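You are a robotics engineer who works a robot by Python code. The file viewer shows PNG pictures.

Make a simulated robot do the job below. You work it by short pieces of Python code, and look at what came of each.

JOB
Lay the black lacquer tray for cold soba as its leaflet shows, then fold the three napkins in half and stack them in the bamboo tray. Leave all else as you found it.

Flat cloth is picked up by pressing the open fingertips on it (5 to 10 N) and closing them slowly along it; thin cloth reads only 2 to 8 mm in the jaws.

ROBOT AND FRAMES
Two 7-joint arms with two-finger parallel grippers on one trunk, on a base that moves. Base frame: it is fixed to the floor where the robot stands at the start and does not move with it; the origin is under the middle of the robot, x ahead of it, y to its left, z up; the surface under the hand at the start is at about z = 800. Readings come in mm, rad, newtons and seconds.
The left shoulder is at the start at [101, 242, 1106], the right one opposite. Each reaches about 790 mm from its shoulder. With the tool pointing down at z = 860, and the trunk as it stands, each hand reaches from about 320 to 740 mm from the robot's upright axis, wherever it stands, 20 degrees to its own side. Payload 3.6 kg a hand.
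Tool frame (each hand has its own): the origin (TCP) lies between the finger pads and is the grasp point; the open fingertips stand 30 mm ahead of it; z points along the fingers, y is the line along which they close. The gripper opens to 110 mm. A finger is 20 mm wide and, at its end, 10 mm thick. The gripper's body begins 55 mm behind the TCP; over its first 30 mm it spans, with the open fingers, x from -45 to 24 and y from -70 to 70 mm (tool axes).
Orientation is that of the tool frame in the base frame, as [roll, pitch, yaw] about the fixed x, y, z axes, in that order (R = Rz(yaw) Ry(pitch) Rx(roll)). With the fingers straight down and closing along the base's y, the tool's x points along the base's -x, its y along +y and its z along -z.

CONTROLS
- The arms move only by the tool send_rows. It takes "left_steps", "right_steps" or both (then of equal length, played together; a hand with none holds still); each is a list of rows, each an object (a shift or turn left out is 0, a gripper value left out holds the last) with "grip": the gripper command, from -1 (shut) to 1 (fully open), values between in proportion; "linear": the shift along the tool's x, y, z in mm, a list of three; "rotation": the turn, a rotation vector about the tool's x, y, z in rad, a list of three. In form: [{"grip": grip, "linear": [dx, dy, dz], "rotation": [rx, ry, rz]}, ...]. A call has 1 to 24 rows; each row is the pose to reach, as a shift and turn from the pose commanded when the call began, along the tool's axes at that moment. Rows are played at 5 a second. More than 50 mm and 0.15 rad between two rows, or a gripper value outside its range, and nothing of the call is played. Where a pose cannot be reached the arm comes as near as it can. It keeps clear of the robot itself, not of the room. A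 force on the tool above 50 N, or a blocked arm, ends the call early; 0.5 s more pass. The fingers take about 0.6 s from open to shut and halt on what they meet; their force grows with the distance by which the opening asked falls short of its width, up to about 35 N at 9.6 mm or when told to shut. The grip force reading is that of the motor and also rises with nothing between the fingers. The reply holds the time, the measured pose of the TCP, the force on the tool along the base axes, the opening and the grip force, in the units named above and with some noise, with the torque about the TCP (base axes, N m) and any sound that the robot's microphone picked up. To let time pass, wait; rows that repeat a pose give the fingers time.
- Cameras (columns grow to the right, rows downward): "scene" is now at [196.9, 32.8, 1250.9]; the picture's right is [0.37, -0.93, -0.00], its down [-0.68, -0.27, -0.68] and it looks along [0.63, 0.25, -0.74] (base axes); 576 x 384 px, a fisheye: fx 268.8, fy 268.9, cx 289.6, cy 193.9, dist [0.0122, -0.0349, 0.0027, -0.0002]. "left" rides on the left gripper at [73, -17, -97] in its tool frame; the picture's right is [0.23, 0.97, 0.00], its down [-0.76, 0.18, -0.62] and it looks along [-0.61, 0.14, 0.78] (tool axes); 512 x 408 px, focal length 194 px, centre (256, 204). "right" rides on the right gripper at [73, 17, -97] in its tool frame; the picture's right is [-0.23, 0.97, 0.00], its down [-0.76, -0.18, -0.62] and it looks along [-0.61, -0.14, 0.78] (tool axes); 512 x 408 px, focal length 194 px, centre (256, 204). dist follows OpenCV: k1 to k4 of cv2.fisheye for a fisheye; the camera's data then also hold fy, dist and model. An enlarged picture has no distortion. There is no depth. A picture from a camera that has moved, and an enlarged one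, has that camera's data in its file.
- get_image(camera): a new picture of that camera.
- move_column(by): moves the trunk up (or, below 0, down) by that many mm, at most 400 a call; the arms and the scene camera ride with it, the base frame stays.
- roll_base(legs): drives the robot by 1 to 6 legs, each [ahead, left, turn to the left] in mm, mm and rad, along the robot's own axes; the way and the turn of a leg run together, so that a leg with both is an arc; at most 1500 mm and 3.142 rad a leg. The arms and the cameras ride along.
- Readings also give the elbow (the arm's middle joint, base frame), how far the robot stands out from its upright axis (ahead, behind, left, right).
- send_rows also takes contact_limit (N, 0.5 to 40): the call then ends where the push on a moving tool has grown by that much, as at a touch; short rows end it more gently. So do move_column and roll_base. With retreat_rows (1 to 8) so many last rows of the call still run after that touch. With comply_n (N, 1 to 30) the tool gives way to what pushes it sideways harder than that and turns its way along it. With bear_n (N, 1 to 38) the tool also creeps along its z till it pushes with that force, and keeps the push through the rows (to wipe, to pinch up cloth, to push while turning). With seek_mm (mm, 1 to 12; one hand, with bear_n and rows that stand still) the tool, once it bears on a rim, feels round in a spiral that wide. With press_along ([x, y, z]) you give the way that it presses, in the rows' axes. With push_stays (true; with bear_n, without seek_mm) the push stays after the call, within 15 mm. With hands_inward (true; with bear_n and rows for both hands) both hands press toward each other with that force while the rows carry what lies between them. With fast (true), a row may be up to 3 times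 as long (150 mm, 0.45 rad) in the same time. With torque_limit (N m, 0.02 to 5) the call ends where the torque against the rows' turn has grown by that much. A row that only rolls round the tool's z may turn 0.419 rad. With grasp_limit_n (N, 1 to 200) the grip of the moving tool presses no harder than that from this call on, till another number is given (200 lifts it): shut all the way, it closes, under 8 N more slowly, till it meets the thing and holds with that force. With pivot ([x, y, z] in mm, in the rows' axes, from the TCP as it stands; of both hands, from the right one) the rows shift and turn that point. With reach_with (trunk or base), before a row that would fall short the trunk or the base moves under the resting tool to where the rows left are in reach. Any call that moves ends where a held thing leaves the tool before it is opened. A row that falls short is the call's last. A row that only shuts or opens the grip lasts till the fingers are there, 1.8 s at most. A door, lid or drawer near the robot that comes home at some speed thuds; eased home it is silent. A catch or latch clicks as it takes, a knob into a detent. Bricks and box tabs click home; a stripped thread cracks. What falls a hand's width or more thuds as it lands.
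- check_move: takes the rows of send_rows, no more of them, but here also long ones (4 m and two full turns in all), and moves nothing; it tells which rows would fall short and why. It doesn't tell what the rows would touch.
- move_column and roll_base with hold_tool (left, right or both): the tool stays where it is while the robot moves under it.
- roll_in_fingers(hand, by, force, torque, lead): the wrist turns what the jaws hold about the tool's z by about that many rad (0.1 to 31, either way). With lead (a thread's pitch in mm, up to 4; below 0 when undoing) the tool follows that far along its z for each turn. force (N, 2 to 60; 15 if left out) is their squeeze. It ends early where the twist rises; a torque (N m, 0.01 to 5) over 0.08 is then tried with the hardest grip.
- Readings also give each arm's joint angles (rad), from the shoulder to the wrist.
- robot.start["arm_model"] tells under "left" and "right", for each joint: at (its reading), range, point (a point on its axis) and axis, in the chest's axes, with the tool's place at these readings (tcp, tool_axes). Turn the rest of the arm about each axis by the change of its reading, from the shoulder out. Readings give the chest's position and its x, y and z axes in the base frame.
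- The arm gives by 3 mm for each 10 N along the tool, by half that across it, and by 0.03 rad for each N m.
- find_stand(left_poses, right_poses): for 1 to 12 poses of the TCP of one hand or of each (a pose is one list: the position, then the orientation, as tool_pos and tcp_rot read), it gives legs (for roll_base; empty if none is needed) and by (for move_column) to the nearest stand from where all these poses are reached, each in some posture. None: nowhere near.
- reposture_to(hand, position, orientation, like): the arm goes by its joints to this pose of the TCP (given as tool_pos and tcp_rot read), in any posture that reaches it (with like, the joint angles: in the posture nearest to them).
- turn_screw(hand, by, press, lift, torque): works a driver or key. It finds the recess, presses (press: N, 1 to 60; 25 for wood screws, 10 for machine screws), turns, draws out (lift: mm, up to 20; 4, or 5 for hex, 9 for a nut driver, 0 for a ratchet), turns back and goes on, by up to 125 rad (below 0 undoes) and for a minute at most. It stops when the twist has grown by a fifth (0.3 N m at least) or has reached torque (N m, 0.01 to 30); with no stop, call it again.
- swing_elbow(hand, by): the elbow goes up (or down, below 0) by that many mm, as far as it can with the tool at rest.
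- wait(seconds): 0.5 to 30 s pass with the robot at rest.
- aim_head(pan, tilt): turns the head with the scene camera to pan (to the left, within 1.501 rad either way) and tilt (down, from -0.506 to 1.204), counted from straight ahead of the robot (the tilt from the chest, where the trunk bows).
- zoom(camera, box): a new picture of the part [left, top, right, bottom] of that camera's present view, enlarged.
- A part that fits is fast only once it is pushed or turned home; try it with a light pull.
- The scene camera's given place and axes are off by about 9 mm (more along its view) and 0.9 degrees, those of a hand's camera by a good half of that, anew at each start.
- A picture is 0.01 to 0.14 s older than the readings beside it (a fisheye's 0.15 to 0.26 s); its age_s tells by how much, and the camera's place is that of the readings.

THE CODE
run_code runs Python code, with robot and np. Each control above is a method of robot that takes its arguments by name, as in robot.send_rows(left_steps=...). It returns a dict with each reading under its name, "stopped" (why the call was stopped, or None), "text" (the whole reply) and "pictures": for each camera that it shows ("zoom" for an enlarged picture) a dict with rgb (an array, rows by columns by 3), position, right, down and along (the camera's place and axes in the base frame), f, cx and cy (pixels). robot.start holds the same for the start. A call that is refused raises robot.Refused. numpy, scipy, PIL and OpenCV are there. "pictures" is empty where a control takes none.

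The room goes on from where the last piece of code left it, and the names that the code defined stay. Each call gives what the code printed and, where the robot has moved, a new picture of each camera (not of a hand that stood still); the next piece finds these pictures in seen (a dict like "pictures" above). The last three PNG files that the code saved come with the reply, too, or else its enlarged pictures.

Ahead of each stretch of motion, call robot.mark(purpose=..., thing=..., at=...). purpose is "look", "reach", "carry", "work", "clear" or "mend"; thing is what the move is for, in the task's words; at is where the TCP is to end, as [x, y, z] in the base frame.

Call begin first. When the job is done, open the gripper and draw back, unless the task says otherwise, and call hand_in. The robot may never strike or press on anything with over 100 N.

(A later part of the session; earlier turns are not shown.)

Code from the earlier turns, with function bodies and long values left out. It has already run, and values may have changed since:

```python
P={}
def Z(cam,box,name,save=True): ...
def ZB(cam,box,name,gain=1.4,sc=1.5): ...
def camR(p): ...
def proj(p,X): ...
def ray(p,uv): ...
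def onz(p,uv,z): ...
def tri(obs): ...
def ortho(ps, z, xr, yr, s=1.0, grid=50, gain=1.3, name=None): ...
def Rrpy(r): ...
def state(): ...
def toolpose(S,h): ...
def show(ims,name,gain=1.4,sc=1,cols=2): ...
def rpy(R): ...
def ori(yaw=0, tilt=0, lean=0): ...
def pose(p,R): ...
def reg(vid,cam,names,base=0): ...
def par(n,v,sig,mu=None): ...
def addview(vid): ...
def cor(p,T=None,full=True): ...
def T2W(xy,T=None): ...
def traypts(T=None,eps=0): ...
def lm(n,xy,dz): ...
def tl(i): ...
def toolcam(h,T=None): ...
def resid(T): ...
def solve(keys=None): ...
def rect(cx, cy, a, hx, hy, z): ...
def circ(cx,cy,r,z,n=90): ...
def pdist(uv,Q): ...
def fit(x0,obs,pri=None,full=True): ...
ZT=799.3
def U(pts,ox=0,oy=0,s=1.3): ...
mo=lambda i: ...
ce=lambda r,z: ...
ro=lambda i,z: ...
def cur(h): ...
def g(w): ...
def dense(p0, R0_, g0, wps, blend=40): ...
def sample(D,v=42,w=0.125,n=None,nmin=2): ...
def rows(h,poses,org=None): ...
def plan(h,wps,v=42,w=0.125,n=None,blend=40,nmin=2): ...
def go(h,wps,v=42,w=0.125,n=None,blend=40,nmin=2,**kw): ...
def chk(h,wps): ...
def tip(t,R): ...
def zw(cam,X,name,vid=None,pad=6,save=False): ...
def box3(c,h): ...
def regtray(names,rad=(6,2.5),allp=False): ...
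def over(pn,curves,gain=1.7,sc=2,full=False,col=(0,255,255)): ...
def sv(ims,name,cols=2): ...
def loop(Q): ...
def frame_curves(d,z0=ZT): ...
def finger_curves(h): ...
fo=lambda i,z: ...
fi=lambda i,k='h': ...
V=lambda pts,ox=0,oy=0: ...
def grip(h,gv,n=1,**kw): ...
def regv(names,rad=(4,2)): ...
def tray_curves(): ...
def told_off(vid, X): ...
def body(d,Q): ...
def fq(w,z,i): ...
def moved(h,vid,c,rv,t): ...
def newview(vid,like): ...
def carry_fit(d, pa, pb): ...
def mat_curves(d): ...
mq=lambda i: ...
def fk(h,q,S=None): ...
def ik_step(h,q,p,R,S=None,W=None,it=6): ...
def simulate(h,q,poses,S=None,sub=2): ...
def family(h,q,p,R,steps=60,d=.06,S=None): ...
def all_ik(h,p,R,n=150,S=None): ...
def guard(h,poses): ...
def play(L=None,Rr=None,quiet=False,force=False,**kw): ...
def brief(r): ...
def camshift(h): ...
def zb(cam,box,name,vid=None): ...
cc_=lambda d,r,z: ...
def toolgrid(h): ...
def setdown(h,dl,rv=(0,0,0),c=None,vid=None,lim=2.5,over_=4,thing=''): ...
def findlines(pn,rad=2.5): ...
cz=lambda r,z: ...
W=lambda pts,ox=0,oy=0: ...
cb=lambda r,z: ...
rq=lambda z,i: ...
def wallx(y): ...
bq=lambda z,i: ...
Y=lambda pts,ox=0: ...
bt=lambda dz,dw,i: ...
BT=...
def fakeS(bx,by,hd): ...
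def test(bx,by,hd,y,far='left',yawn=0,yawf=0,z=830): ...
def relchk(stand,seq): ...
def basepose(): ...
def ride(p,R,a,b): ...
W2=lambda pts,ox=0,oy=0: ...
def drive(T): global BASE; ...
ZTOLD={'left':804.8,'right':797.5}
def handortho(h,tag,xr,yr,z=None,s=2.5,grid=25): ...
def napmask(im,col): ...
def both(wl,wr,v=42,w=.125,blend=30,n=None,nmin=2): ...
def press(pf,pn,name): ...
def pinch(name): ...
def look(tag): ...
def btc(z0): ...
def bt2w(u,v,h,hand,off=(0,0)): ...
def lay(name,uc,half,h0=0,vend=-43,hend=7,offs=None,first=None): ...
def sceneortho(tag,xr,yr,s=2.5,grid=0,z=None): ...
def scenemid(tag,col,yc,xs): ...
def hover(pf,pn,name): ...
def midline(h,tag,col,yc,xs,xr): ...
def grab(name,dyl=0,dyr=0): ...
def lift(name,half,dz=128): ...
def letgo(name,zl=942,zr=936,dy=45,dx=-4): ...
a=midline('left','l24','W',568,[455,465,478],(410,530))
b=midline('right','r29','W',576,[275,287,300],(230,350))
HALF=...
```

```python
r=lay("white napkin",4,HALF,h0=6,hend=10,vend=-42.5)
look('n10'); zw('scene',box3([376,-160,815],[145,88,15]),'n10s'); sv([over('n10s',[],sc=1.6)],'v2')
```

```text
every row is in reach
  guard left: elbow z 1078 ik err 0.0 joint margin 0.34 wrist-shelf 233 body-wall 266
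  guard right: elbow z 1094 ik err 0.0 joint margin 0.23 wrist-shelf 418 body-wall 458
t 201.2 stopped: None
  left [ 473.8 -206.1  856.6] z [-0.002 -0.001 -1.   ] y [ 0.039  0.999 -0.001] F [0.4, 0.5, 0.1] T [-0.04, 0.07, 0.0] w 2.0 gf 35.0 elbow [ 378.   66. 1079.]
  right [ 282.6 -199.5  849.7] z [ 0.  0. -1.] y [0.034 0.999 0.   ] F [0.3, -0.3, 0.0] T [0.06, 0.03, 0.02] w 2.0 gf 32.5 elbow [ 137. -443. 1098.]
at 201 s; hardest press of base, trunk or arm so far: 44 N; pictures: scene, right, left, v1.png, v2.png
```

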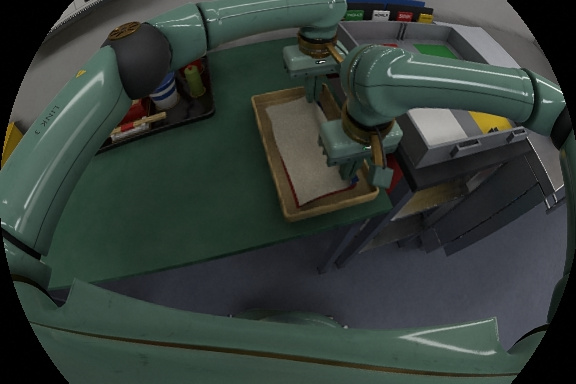

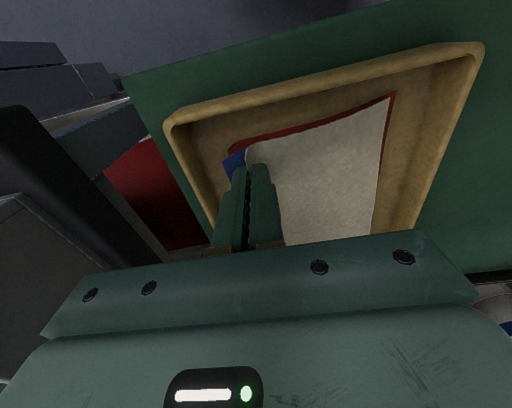

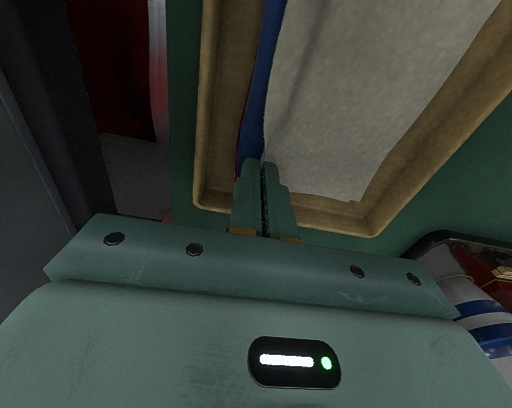

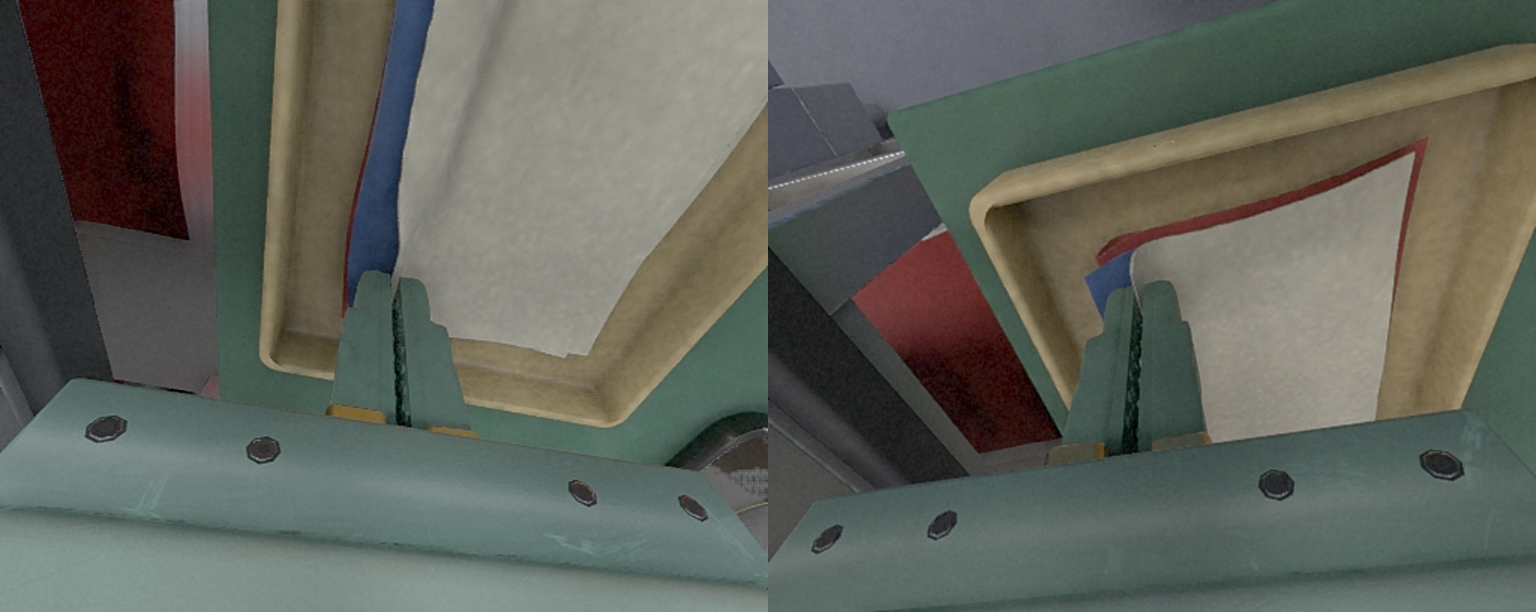

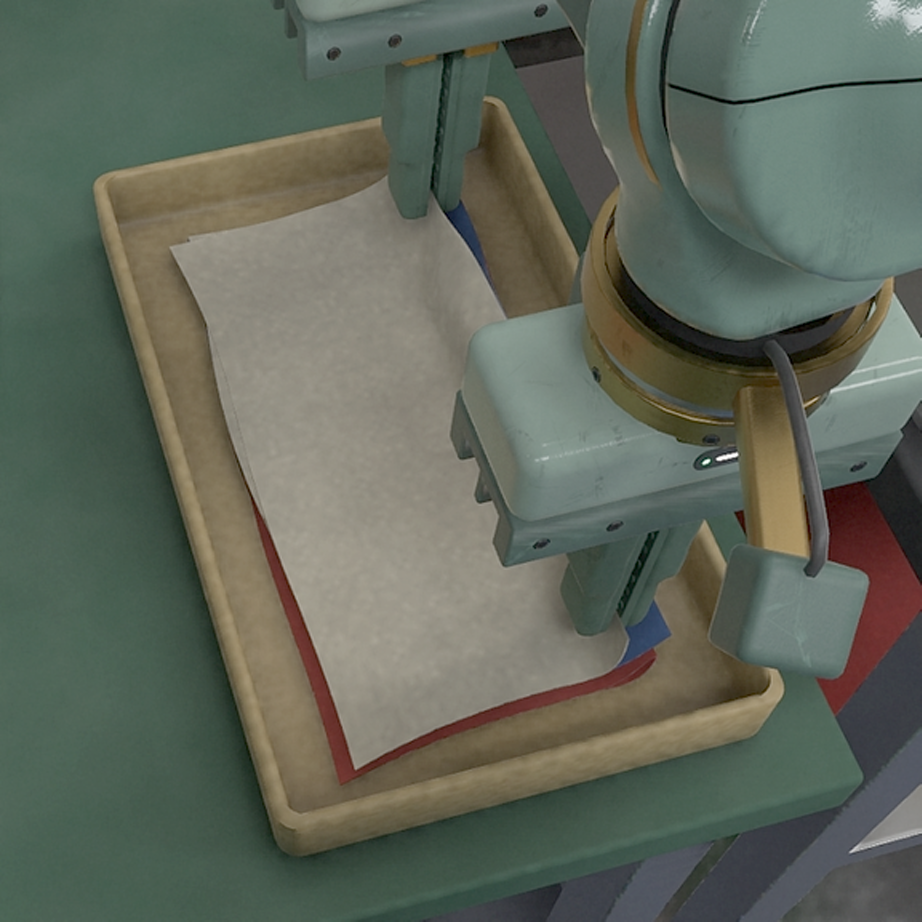

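```python
pl_,Rl_=cur('left'); pr_,Rr2=cur('right')
robot.mark(purpose="clear",thing="white napkin",at=[400,300,1020])
f0=lambda p,R:[(p+[0,-2,0],R,g(12)),(p+[0,-5,0],R,g(22)),(p+[0,-6,1],R,g(22))]
r=play(f0(pl_,Rl_),f0(pr_,Rr2),quiet=True)
pl_,Rl_=cur('left'); pr_,Rr2=cur('right'); Re=ori(-15,0)
def seg(p,R): return [(p+[0,-3,4],R,g(22)),(p+[0,-5,11],R,g(22)),(p+[0,-5,25],R,g(22)),(p+[0,-4,45],R,g(24))]
sL=seg(pl_,Rl_); sR=seg(pr_,Rr2)
qL=sL+sample(dense(*sL[-1],[(pl_+[0,10,115],Rl_,g(50)),([400,300,1020],Re,1)],40),v=44)
qR=sR+sample(dense(*sR[-1],[(pr_+[0,0,150],Rr2,g(50)),([290,-300,1050],Re,1)],30),n=len(qL)-4)
t=robot.check_move(left_steps=rows('left',qL),right_steps=rows('right',qR))['text']; print(t,len(qL))
if 'every row' in t: r=play(qL,qR)
zw('scene',box3([376,-160,815],[145,88,15]),'z_st'); zw('scene',box3([650,165,840],[130,175,55]),'z_tr')
sv([over('z_st',[],sc=1.7)],'v1'); sv([over('z_tr',[],sc=1.9)],'v2')
```

```text
guard left: elbow z 1078 ik err 0.0 joint margin 0.31 wrist-shelf 362 body-wall 266
  guard right: elbow z 1097 ik err 0.0 joint margin 0.48 wrist-shelf 498 body-wall 457
every row is in reach 19
  guard left: elbow z 1080 ik err 0.0 joint margin 0.09 wrist-shelf 262 body-wall 265
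  guard right: elbow z 1101 ik err 0.0 joint margin 0.26 wrist-shelf 498 body-wall 432
t 206.4 stopped: None
  left [ 397.4  299.7 1019.3] z [ 0.002 -0.005 -1.   ] y [ 0.257  0.966 -0.005] F [0.4, 0.0, 0.0] T [0.0, 0.06, 0.0] w 109.2 gf 0.1 elbow [ 236.  519. 1107.]
  right [ 289.5 -299.6 1050.2] z [-0.001 -0.003 -1.   ] y [ 0.261  0.965 -0.004] F [0.5, -0.1, -0.1] T [0.02, 0.07, 0.01] w 108.0 gf 0.1 elbow [  58. -473. 1219.]
at 206 s; hardest press of base, trunk or arm so far: 44 N; pictures: scene, right, left, v1.png, v2.png
```

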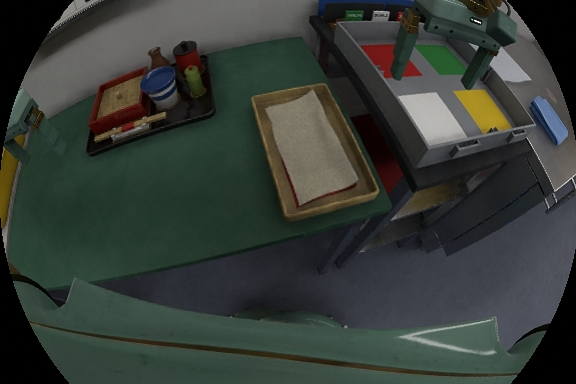

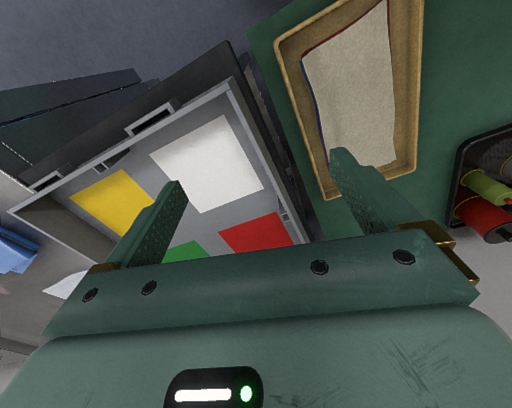

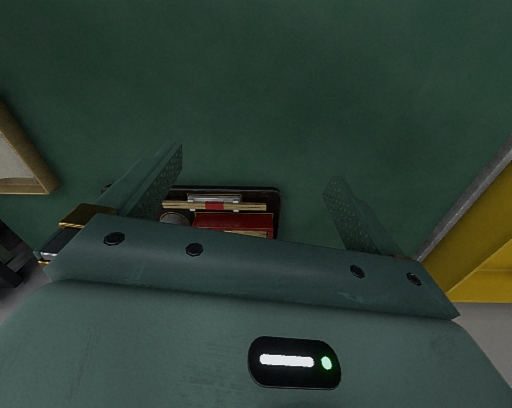

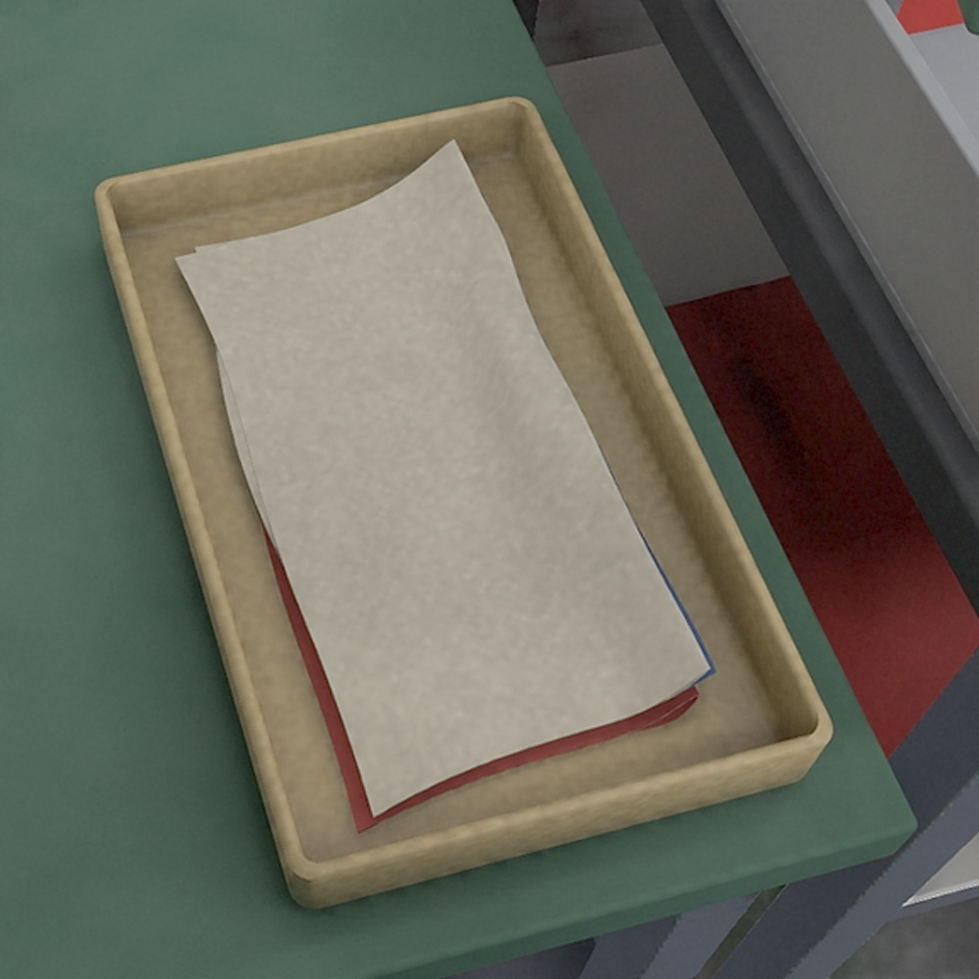

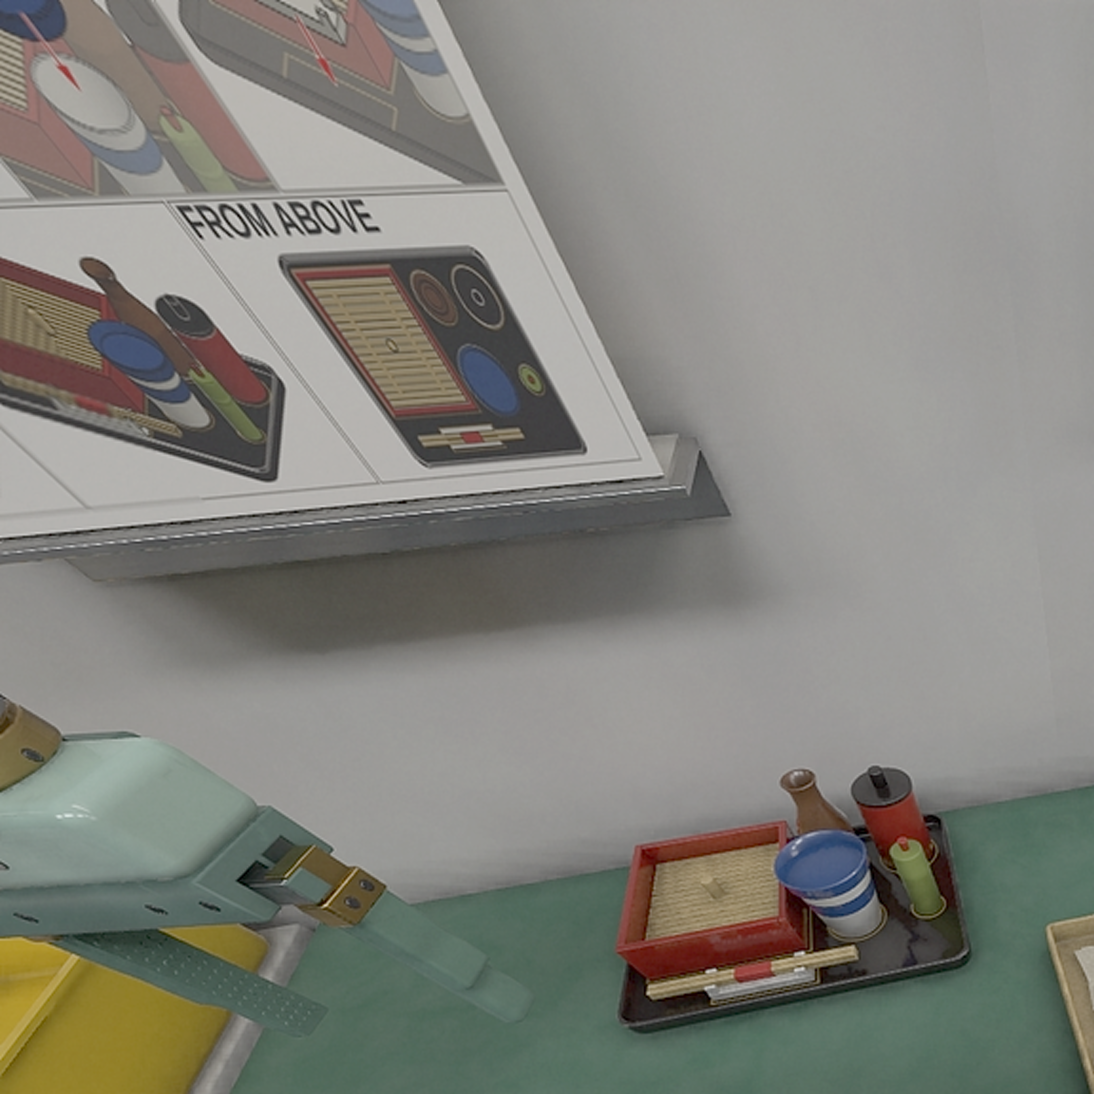

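```python
zb('right',[260,0,450,215],'r31'); zb('right',[310,135,400,207],'r32'); zb('left',[0,110,110,198],'l26'); zw('scene',box3([480,-200,820],[40,40,15]),'z_c')
sv([over('r31',[],sc=1.5),over('r32',[],sc=1.5),over('l26',[],sc=1.5),over('z_c',[],sc=1.2)],'v1')
zb('scene',[85,35,220,165],'z_tr2'); sv([over('z_tr2',[],sc=1.7)],'v2')
```

```text
at 206 s; hardest press of base, trunk or arm so far: 44 N; pictures: v1.png, v2.png
```

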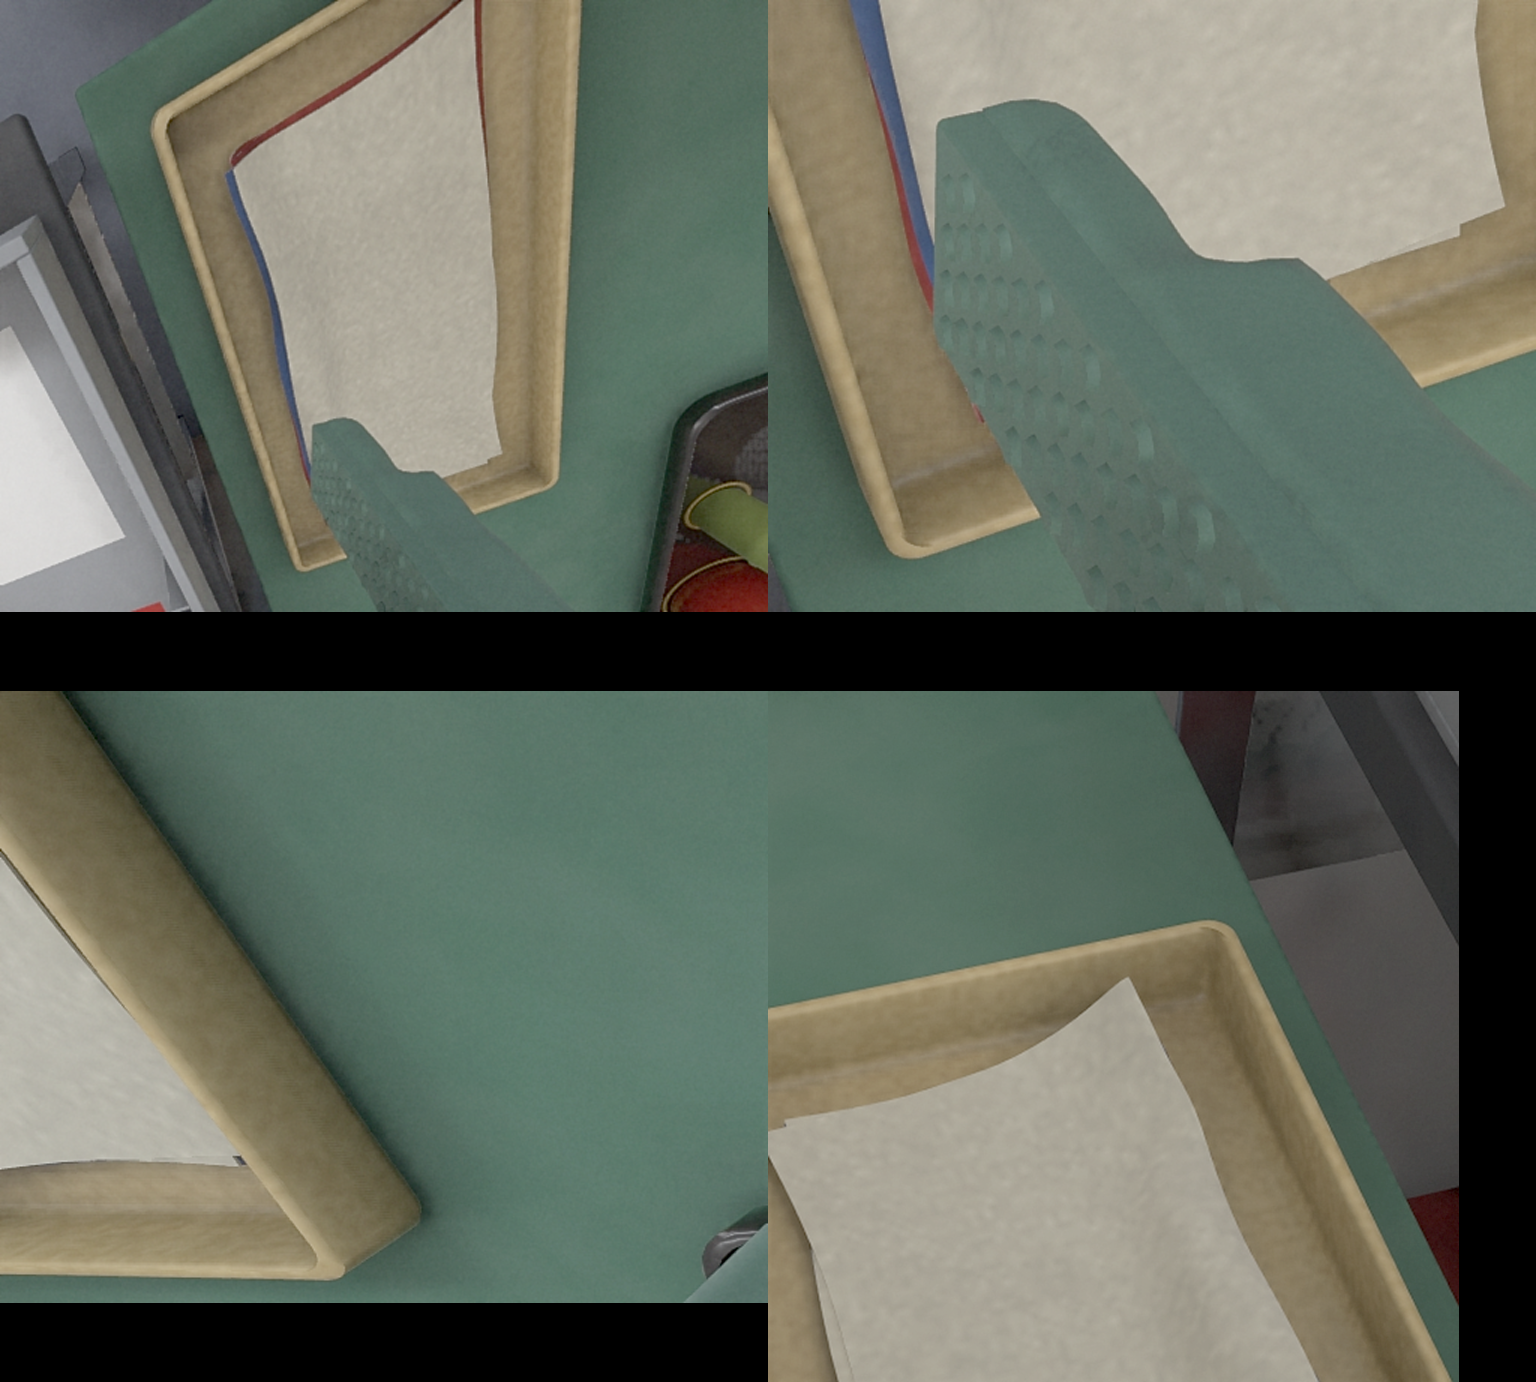

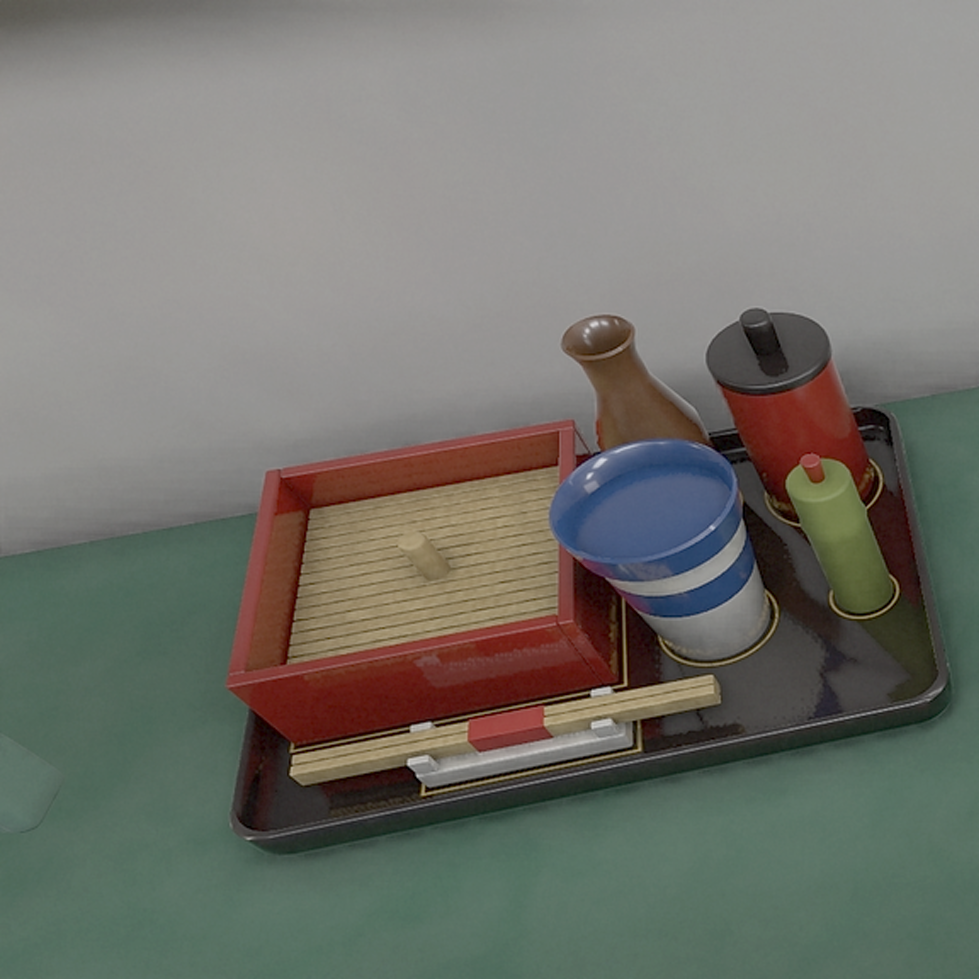

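```python
p=cor(P['z_c'],full=False); uv=np.array((1129-768,977-691))/1.2
for z in (810,815,820,825,830,835): print(z,onz(p,uv,z))
for a,b in (((232,165),(709,668)),((502,455),(176,259)),((487,463),(196,247))):
    print(tri([(cor(P['r31'],full=False),np.array(a)/1.5),(cor(P['z_st'],full=False),np.array(b)/1.7)]))
print('rim z',ZT+BT['h'],'floor',ZT+BT['f'])
```

```text
810 [ 517.555 -223.996  810.   ]
815 [ 512.491 -221.692  815.   ]
820 [ 507.427 -219.388  820.   ]
825 [ 502.363 -217.084  825.   ]
830 [ 497.3  -214.78  830.  ]
835 [ 492.236 -212.477  835.   ]
(array([ 263.033, -213.692,  826.849]), [2.2, 2.2])
(array([ 493.714, -104.755,  807.26 ]), [0.8, 0.8])
(array([ 496.436, -113.583,  807.011]), [1.5, 1.5])
rim z 827.4829802024491 floor 804.2208292858013
at 206 s; hardest press of base, trunk or arm so far: 44 N; pictures: none, as the robot has not moved
```

Request:
hand_in()

```text
Handed in.
```

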